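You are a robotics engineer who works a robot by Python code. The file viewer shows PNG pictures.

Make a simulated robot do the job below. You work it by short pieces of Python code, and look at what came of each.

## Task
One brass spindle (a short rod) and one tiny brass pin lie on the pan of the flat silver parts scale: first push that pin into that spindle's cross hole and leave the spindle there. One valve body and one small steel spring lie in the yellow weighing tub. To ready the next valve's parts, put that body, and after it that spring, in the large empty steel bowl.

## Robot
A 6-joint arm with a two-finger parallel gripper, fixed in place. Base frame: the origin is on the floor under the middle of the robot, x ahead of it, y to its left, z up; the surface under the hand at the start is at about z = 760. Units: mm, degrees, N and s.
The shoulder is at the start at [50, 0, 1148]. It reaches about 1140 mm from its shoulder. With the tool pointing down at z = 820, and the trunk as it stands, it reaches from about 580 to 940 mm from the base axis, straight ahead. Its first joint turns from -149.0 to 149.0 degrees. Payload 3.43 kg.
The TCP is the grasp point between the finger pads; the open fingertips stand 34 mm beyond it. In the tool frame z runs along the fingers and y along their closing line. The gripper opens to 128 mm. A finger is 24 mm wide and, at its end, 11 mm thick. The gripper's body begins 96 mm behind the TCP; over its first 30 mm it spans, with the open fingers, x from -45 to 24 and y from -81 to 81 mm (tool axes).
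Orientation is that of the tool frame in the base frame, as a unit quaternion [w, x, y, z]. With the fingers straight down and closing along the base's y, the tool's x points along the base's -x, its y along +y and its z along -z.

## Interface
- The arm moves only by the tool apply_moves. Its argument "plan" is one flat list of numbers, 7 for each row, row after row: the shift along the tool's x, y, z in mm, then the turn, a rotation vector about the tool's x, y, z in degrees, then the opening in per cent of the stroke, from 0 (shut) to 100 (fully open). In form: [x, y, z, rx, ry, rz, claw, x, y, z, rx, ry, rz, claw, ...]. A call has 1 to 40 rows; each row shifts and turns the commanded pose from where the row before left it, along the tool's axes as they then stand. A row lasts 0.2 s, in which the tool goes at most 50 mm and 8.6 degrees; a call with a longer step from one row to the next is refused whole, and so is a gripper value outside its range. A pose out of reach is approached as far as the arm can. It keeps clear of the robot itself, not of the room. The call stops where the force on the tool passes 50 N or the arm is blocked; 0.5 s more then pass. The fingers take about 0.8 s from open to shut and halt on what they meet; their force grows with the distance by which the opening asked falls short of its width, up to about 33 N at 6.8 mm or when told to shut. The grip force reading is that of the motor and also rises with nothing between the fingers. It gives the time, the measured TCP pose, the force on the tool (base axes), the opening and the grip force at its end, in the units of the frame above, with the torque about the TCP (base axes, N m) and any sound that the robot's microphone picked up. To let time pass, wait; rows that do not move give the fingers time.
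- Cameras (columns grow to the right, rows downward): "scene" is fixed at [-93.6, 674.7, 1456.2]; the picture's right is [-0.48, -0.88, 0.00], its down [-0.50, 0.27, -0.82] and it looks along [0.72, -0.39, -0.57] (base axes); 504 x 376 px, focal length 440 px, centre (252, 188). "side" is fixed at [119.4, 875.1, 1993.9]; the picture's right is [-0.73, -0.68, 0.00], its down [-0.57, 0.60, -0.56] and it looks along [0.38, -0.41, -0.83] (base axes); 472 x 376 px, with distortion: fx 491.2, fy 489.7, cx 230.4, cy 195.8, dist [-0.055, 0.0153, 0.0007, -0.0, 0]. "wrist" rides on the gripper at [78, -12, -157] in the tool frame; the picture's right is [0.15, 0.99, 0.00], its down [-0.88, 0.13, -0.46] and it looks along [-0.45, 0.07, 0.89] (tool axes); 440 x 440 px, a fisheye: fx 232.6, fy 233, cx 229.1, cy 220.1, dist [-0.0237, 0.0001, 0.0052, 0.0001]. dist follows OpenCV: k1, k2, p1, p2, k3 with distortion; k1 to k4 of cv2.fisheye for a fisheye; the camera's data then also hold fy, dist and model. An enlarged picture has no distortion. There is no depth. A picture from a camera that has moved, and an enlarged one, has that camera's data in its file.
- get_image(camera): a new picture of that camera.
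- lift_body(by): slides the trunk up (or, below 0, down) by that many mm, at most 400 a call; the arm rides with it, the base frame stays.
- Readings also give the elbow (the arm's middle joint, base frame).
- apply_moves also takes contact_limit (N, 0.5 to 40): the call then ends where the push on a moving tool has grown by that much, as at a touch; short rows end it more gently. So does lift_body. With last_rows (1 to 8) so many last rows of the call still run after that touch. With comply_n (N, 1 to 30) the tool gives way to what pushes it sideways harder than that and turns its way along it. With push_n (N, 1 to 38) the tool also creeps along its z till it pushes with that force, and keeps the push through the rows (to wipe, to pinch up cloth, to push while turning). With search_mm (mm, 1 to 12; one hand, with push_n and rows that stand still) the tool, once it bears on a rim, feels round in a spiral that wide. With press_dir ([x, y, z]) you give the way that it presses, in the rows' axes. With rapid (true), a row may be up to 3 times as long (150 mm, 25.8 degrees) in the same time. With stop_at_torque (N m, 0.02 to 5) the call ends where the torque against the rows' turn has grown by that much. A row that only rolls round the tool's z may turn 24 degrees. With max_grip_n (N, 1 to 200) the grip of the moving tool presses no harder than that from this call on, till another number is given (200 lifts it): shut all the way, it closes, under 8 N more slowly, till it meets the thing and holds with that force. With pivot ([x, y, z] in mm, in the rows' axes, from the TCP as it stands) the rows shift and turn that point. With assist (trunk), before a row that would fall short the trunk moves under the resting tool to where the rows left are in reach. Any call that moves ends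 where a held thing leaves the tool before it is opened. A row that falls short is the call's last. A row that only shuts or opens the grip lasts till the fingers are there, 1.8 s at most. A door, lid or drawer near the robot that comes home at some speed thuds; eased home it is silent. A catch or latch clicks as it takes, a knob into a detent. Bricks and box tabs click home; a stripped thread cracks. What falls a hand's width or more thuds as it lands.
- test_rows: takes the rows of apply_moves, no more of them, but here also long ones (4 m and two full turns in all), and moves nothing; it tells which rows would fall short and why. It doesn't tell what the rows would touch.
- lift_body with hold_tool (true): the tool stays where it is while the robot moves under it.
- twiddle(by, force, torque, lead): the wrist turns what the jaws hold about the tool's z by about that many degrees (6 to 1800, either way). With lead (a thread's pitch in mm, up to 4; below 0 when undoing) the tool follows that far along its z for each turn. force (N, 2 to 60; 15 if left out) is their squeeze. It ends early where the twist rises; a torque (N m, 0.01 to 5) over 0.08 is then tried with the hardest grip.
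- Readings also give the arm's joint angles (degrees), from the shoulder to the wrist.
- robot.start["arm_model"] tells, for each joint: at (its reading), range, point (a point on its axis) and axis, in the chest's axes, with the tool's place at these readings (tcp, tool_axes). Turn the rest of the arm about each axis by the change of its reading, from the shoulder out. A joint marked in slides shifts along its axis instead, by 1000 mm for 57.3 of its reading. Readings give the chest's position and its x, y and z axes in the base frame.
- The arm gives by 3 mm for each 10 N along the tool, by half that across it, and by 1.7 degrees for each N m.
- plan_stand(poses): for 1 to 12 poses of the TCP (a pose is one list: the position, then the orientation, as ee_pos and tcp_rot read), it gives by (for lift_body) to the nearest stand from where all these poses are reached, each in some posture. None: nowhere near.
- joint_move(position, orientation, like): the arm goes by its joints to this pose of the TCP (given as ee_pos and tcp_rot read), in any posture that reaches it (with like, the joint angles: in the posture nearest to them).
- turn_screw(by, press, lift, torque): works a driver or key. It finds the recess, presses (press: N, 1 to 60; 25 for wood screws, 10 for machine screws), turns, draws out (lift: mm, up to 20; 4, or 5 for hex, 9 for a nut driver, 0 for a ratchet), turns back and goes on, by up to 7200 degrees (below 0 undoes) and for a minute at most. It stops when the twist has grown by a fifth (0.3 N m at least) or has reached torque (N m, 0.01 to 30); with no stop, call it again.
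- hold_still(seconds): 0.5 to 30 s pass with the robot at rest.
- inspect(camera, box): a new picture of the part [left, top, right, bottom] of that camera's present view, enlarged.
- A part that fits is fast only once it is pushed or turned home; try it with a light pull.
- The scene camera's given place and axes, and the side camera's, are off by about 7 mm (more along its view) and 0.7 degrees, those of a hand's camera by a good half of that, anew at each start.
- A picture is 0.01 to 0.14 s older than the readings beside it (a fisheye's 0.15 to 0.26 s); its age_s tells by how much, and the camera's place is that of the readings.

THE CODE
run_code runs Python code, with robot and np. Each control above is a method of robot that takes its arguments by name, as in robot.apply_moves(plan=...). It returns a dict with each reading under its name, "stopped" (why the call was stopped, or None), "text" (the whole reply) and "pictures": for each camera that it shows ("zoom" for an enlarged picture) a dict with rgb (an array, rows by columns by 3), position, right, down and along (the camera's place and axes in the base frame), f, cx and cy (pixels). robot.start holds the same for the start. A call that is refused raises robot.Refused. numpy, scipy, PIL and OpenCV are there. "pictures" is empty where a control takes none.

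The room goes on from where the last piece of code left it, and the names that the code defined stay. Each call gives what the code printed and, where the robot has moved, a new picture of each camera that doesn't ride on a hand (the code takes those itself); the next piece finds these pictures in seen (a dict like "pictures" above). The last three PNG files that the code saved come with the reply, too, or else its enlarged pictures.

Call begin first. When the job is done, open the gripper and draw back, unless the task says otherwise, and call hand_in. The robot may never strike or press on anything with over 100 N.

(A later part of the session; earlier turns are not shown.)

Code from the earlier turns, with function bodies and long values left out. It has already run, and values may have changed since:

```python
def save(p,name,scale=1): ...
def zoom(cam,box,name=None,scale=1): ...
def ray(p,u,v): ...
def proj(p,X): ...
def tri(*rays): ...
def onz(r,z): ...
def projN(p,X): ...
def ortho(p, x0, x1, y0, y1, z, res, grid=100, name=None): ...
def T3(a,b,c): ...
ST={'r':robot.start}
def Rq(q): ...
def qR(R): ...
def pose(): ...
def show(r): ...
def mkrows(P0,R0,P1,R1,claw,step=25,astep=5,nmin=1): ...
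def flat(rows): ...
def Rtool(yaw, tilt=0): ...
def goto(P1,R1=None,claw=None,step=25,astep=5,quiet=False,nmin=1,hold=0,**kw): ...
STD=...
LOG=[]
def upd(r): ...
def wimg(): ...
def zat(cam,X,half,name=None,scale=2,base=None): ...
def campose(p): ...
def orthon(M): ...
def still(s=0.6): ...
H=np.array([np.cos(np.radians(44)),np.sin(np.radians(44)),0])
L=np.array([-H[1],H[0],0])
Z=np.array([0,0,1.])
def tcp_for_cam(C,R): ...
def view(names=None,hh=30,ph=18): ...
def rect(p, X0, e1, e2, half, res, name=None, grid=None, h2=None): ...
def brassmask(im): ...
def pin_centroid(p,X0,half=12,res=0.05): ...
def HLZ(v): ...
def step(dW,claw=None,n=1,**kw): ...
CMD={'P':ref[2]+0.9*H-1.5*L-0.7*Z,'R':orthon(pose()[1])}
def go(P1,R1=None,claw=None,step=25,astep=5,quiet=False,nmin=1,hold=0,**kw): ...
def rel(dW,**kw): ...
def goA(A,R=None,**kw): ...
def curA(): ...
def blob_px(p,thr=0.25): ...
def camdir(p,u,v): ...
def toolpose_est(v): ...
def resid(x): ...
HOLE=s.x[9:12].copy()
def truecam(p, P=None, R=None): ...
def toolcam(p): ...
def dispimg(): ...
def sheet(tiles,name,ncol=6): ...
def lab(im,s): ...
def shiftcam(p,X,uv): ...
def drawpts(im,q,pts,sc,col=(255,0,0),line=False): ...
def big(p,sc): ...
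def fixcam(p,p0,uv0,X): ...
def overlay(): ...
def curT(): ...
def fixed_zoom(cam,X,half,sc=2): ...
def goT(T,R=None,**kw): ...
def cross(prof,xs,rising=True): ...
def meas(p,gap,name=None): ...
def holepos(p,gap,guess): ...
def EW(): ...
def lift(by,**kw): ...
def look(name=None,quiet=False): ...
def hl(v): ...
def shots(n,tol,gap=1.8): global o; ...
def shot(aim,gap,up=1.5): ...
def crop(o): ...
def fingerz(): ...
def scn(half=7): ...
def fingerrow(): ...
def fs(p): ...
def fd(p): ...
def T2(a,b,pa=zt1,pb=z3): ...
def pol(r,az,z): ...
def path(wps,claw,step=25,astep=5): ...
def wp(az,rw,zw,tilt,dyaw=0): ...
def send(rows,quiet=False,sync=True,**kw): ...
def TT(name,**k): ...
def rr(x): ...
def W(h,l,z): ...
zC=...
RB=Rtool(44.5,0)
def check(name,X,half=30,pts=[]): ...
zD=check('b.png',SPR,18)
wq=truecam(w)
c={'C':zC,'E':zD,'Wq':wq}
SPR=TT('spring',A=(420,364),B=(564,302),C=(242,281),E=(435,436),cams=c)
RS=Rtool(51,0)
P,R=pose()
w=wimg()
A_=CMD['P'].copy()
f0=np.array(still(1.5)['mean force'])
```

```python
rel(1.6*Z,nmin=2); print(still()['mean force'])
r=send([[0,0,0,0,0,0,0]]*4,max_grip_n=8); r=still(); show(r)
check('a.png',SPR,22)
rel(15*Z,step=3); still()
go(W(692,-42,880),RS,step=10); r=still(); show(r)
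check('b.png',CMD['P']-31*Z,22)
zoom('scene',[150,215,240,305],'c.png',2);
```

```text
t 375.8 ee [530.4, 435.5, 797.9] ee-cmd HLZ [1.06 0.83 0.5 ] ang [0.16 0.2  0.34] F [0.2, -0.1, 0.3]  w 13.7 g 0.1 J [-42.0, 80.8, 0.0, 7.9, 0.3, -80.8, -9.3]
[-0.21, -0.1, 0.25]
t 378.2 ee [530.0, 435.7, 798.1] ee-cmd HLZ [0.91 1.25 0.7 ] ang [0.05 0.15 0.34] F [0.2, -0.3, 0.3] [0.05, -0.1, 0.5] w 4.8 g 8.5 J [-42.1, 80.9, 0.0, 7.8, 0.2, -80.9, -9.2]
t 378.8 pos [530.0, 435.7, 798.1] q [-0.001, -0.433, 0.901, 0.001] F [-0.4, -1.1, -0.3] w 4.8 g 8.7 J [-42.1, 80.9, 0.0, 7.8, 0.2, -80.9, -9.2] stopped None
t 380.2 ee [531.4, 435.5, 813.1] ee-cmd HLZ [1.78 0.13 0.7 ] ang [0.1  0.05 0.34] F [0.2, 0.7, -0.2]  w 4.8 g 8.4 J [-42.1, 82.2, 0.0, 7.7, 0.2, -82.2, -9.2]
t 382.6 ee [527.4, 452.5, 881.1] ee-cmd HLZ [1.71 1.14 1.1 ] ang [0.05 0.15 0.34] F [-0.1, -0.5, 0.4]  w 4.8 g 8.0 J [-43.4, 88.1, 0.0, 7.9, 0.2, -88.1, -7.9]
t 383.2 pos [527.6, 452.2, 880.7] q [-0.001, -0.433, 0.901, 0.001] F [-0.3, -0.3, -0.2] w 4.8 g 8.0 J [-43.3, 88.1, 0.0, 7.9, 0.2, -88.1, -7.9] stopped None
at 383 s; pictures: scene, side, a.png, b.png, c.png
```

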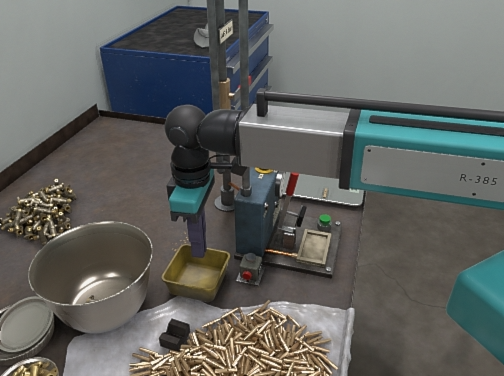

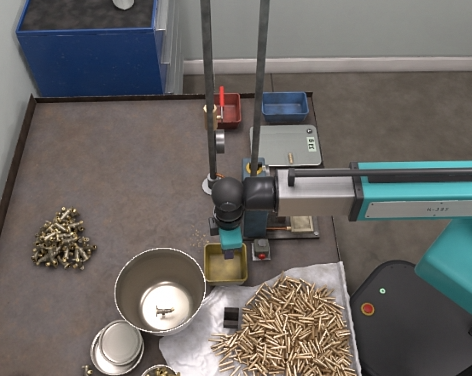

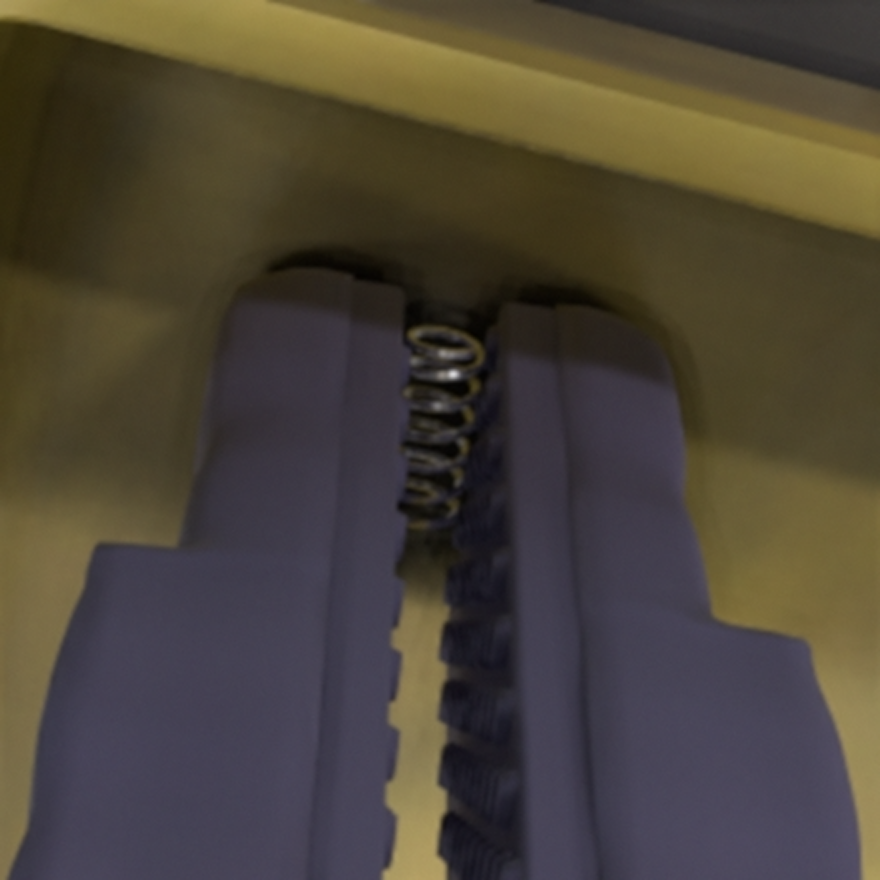

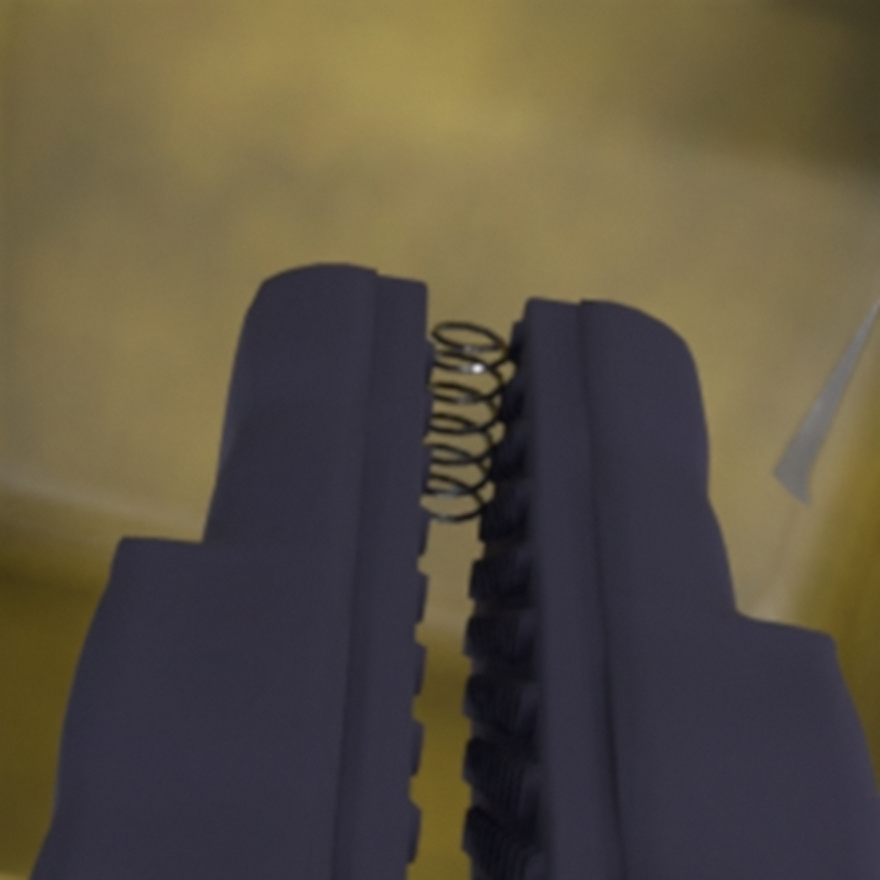

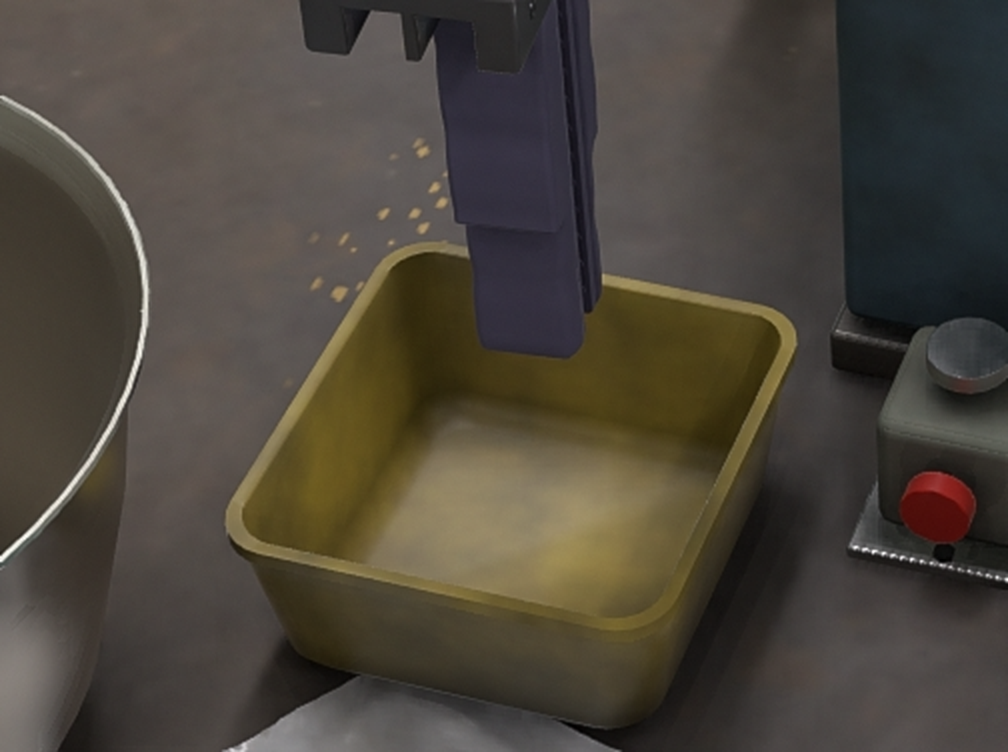

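```python
CMD['P']=CMD['P']+1.3*H+0.8*L+0.6*Z
rows=path([(W(700,-20,965),RB),(W(852,47,965),RB),(W(852,47,835),RB)],0,step=15,astep=3)
send(rows); still()
check('a.png',W(856,60,775),40)
if not ST['bad']:
    go(W(852,47,803),RB,step=3,contact_limit=2.5)
    f0=np.array(still(1.5)['mean force']); print(f0)
if not ST['bad']:
  for k in range(12):
    rel(-0.9*Z,quiet=True,nmin=2); r=still(0.8); f=np.array(r['mean force'])-f0
    print('%.1f'%CMD['P'][2],r['ee_pos'],f)
    if f[2]>0.6: break
check('b.png',W(856,60,770),40); zoom('scene',[15,170,175,340],'c.png',2);
```

```text
t 389.0 ee [578.3, 624.6, 837.0] ee-cmd HLZ [-2.12  0.58  2.  ] ang [-0.   -0.    0.42] F [0.2, -0.3, -0.4]  w 4.8 g 9.0 J [-49.7, 85.4, 0.0, 17.2, 0.0, -85.3, 4.8]
t 392.2 ee [578.3, 625.6, 803.5] ee-cmd HLZ [-1.43  1.3   0.5 ] ang [-0.   -0.    0.42] F [-0.5, -0.2, 0.0]  w 4.8 g 8.4 J [-49.8, 83.2, 0.0, 17.5, 0.0, -83.1, 4.8]
[ 0.    0.03 -0.18]
802.1 [578.3, 625.6, 803.6] [-0.15  0.17  0.18]
801.2 [579.2, 625.2, 803.9] [-0.05  0.08  0.19]
800.3 [578.2, 625.0, 802.1] [-0.14 -0.04  0.24]
799.4 [578.9, 626.0, 801.4] [0.06 0.03 0.43]
798.5 [578.9, 626.1, 801.4] [-0.34 -0.09  0.19]
797.6 [579.2, 625.5, 800.4] [-0.29 -0.17  0.16]
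796.7 [578.6, 625.2, 799.4] [ 0.11 -0.14  0.39]
795.8 [578.8, 626.1, 799.1] [ 0.32 -0.05  1.05]
at 405 s; pictures: scene, side, a.png, b.png, c.png
```

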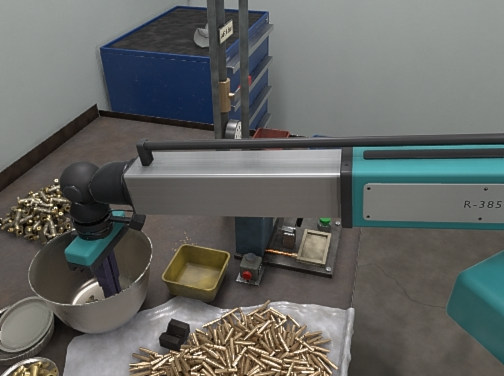

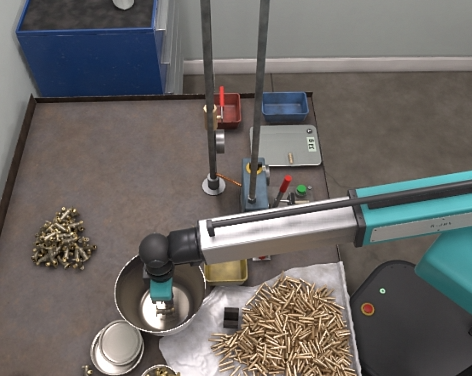

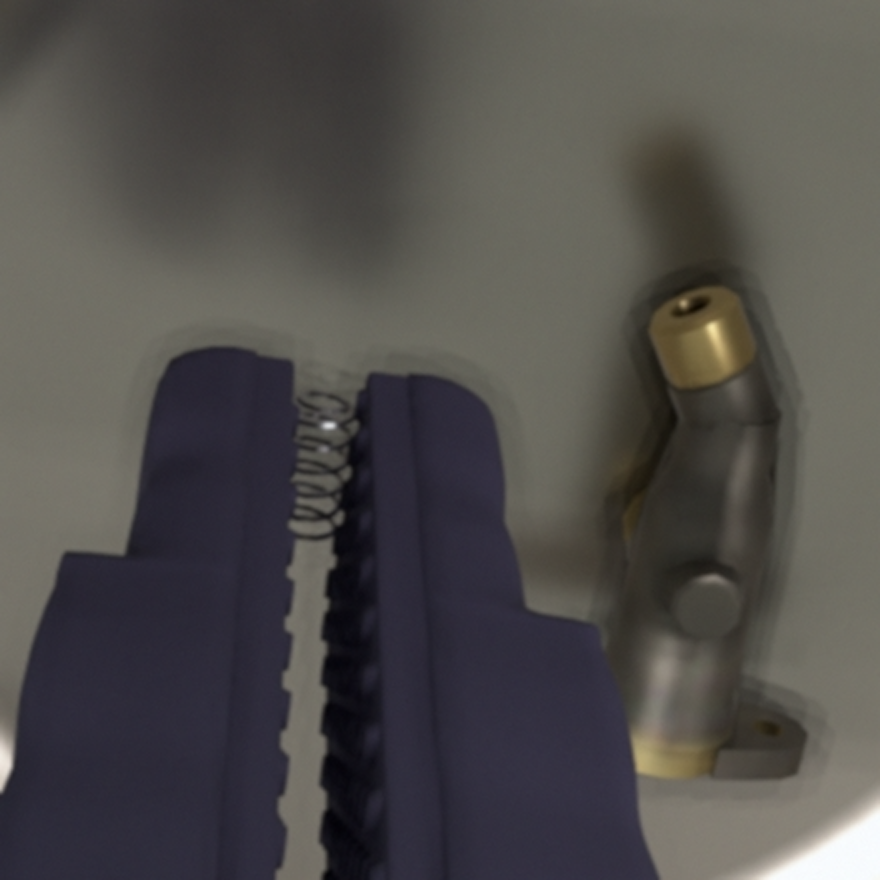

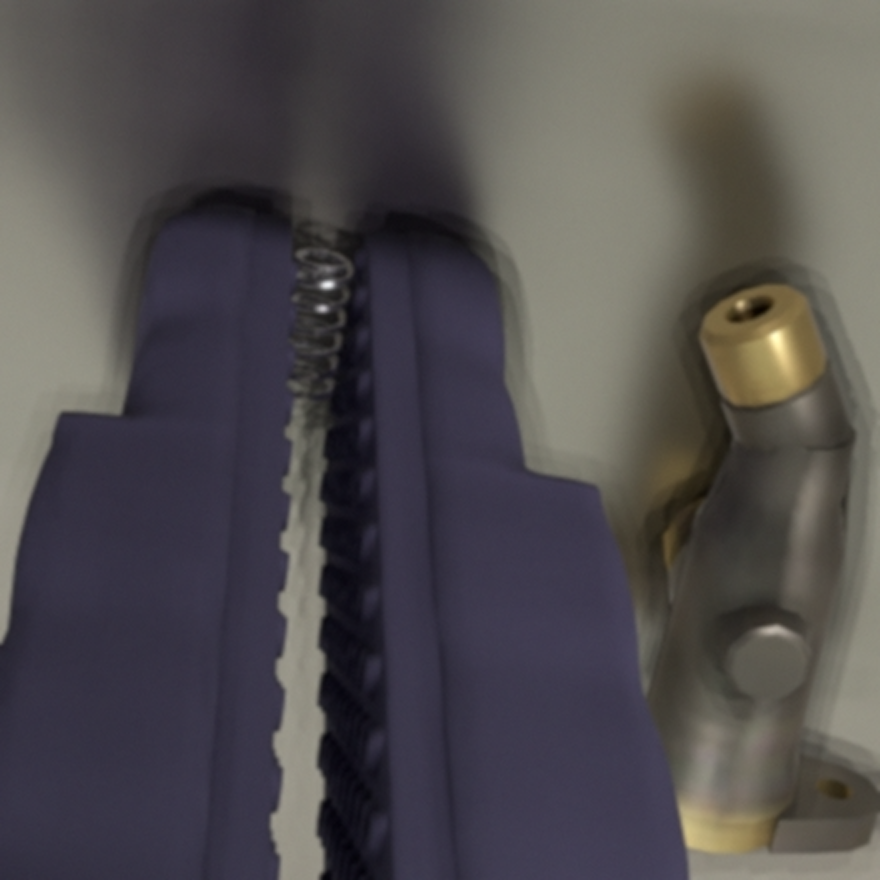

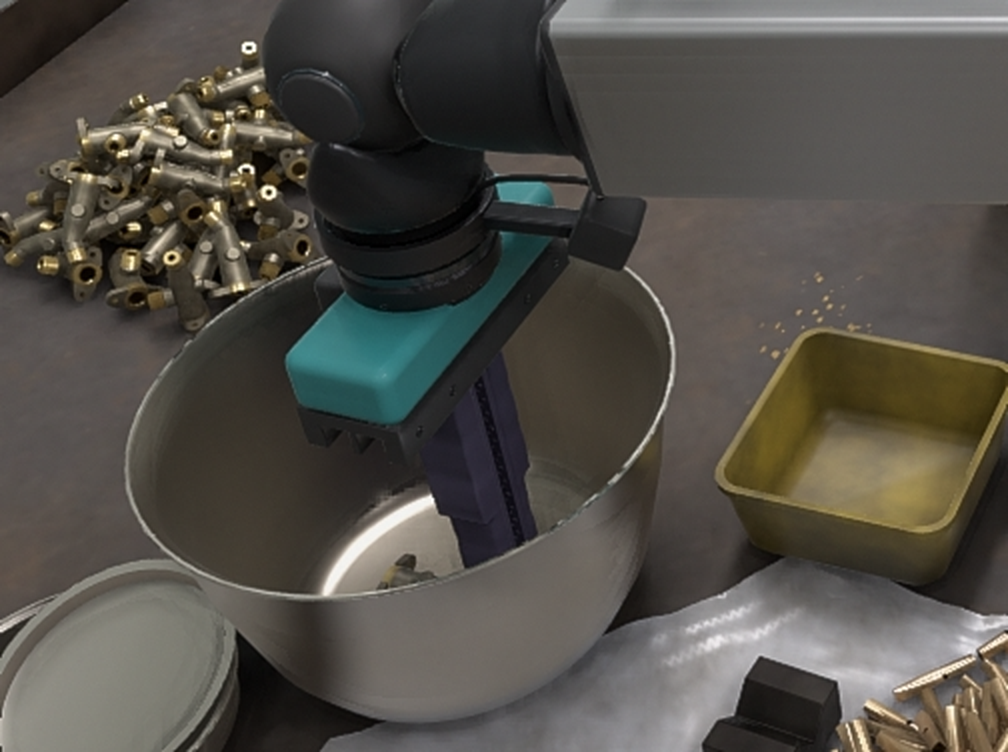

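```python
rel(0.9*Z,nmin=2,quiet=True)
send([[0,0,0,0,0,0,10]]*4); still()
rel(35*Z,step=6); go(W(852,55,960),RB,step=15)
go(W(840,60,1010),RB,claw=100,step=15,hold=4,max_grip_n=200); r=still(3); show(r)
check('a.png',W(858,66,770),42)
zoom('side',[100,225,280,345],'b.png',2)
fin=fixed_zoom('scene',HOLE,9); fin2=fixed_zoom('side',HOLE,7)
sheet([big(fin,1.3),big(fin2,1.3)],'c.png')
```

```text
t 406.5 ee [578.7, 626.2, 799.3] ee-cmd HLZ [-0.72  1.45  2.6 ] ang [-0.06 -0.15  0.42] F [0.4, -0.5, -0.4] [0.07, 0.06, 0.13] w 12.8 g 0.1 J [-49.8, 82.8, 0.0, 17.5, 0.0, -82.7, 4.9]
t 408.7 ee [578.6, 624.7, 833.7] ee-cmd HLZ [-1.84  0.44  2.  ] ang [-0.   -0.    0.42] F [-0.8, -0.2, 0.0]  w 12.8 g 0.0 J [-49.8, 85.2, 0.0, 17.3, 0.0, -85.1, 4.8]
t 410.9 ee [573.2, 632.3, 962.2] ee-cmd HLZ [-0.44  1.66  2.2 ] ang [-0.06 -0.15  0.42] F [1.0, -0.8, -0.3]  w 12.8 g 0.0 J [-50.4, 94.2, 0.0, 17.3, -0.1, -94.2, 5.4]
t 412.5 ee [560.2, 624.6, 1012.8] ee-cmd HLZ [-3.14  0.15  2.8 ] ang [ 0.09 -0.21  0.32] F [-0.5, -0.3, -0.5] [-0.42, 0.0, 0.21] w 128.1 g 0.0 J [-50.8, 97.8, 0.0, 16.9, -0.1, -97.6, 5.9]
t 415.5 pos [560.3, 624.5, 1012.8] q [0.002, -0.381, 0.924, 0.0] F [-0.4, -0.7, -0.1] w 128.1 g 0.0 J [-50.8, 97.8, 0.0, 16.9, -0.1, -97.6, 5.8] stopped None
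at 416 s; pictures: scene, side, a.png, b.png, c.png
```

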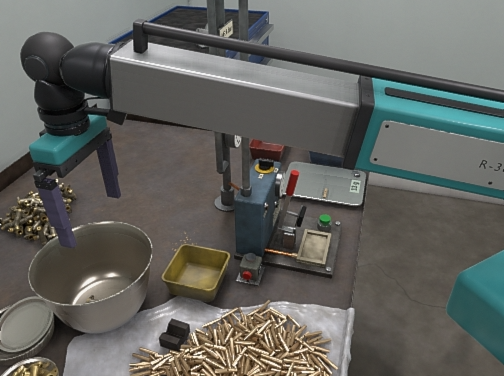

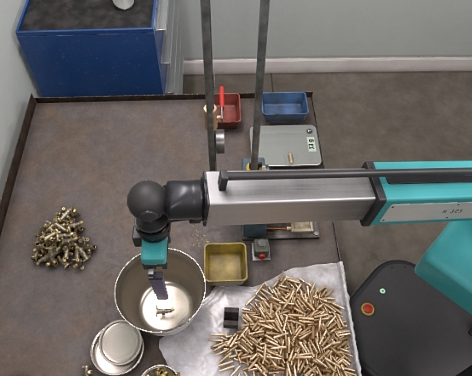

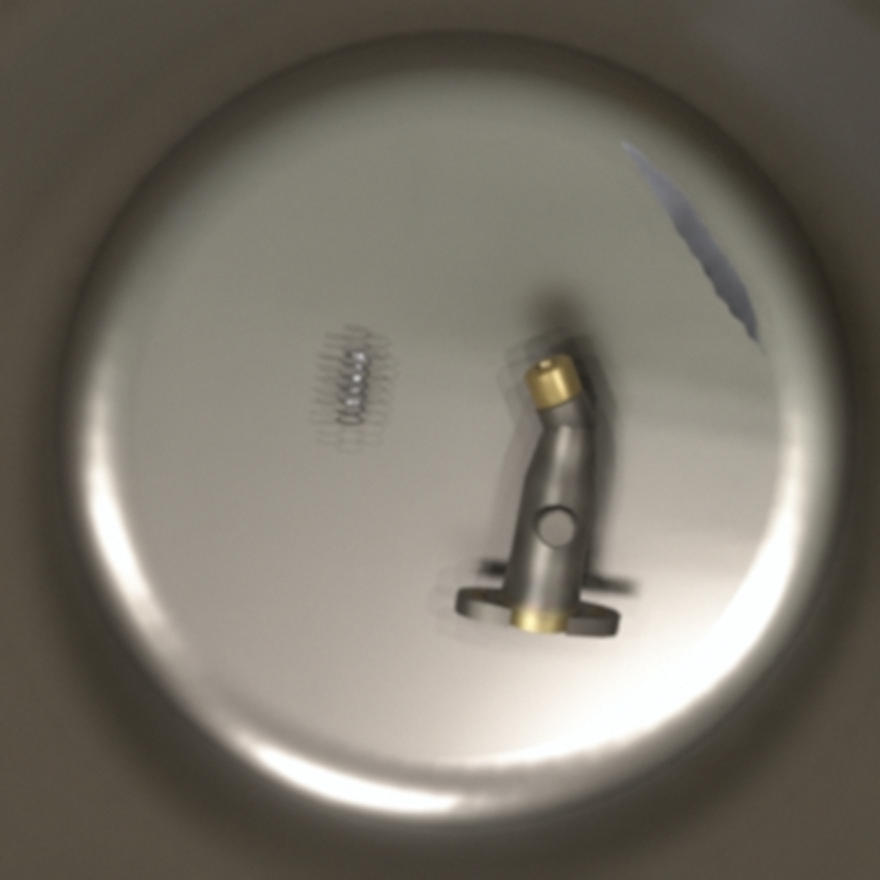

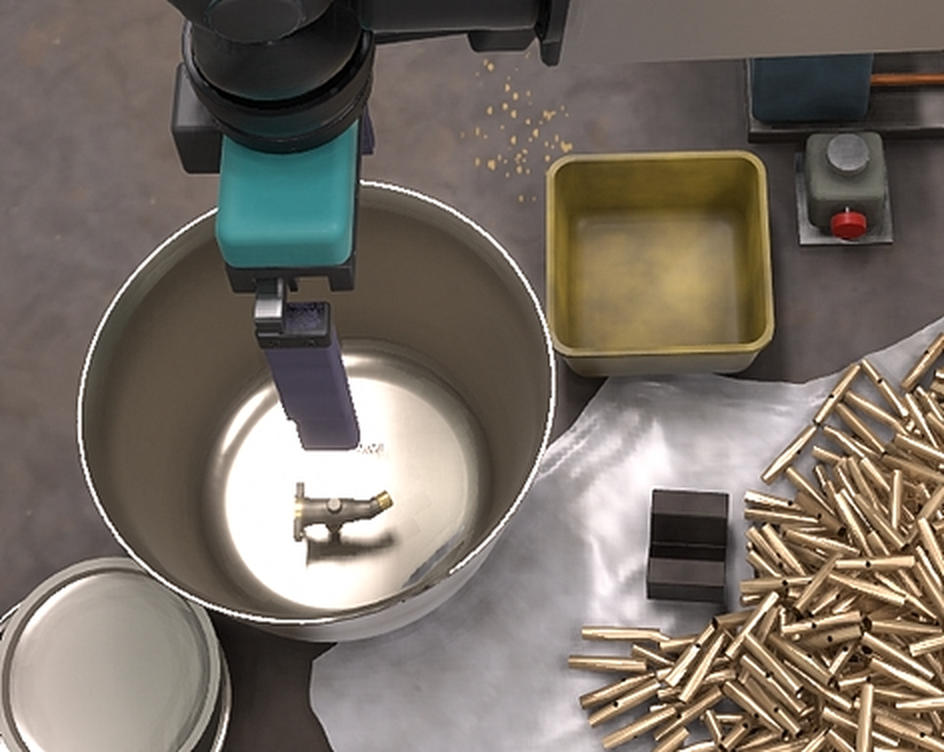

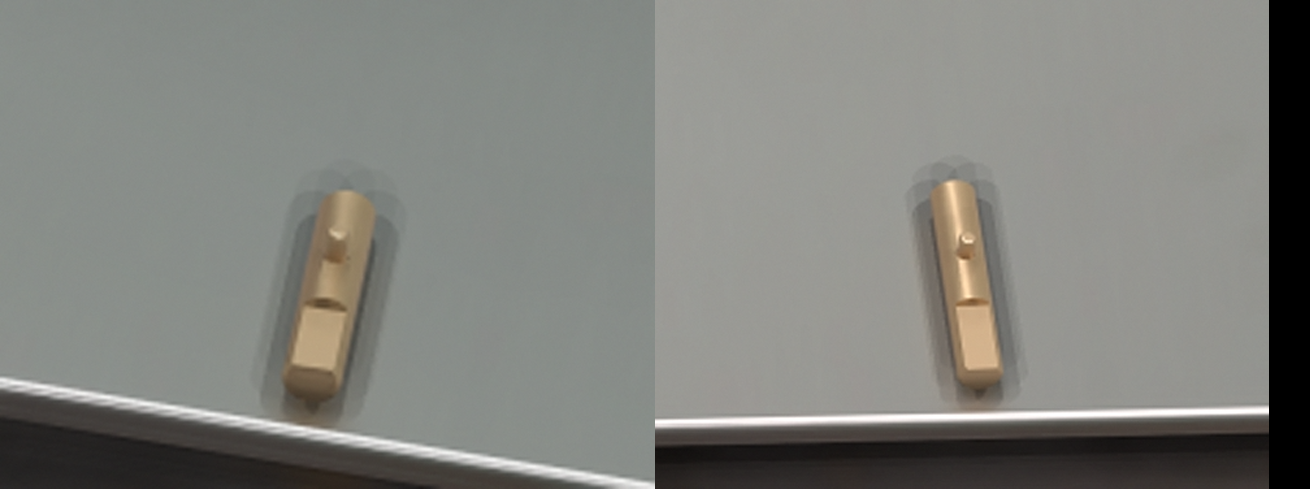

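```python
CMD['P']=CMD['P']-2*H+2.5*Z
go(W(740,50,1060),RB,step=15); r=still(1); show(r)
zoom('scene',[15,130,385,345],'a.png',2.2)
print([l for t in LOG for l in t.split('\n') if not l.startswith(STD)])
```

```text
t 417.5 ee [498.2, 550.9, 1060.0] ee-cmd HLZ [1.06 0.21 0.  ] ang [ 0.24 -0.27  0.32] F [0.6, 0.2, -0.4]  w 128.1 g 0.0 J [-50.9, 102.5, 0.0, 11.8, -0.1, -102.2, 5.9]
t 418.5 pos [498.2, 551.0, 1059.7] q [0.002, -0.381, 0.924, 0.0] F [-0.2, 1.0, 0.9] w 128.1 g 0.1 J [-50.9, 102.5, 0.0, 11.8, -0.1, -102.3, 5.9] stopped None
["out of reach, approached as far as the arm can: row 16 (row 16: the arm would meet the robot's body; short by 15.0 mm and 2.0 degrees)"]
at 419 s; pictures: scene, side, a.png
```

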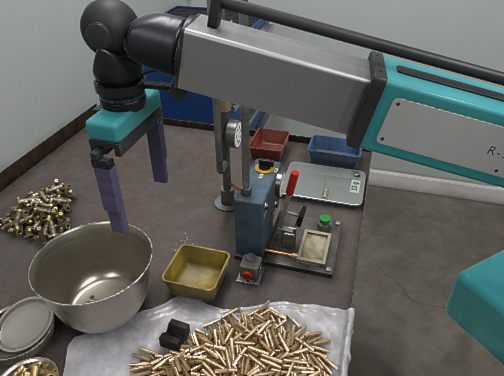

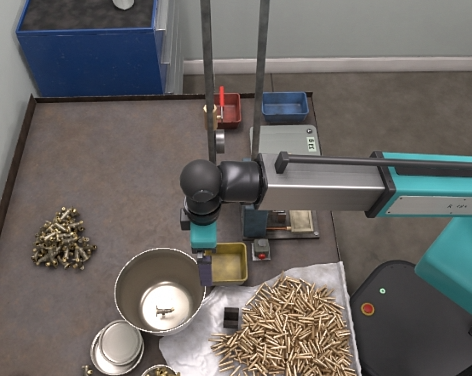

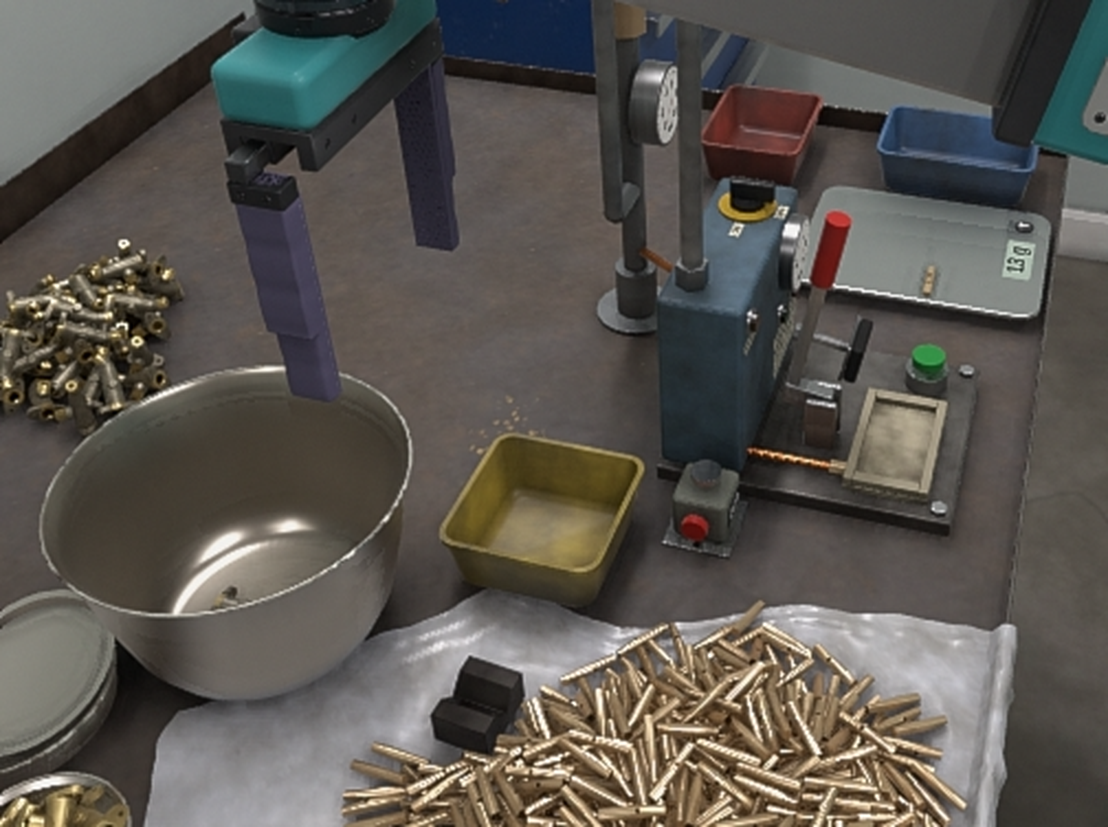

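Request:
hand_in()

```text
Handed in.
```

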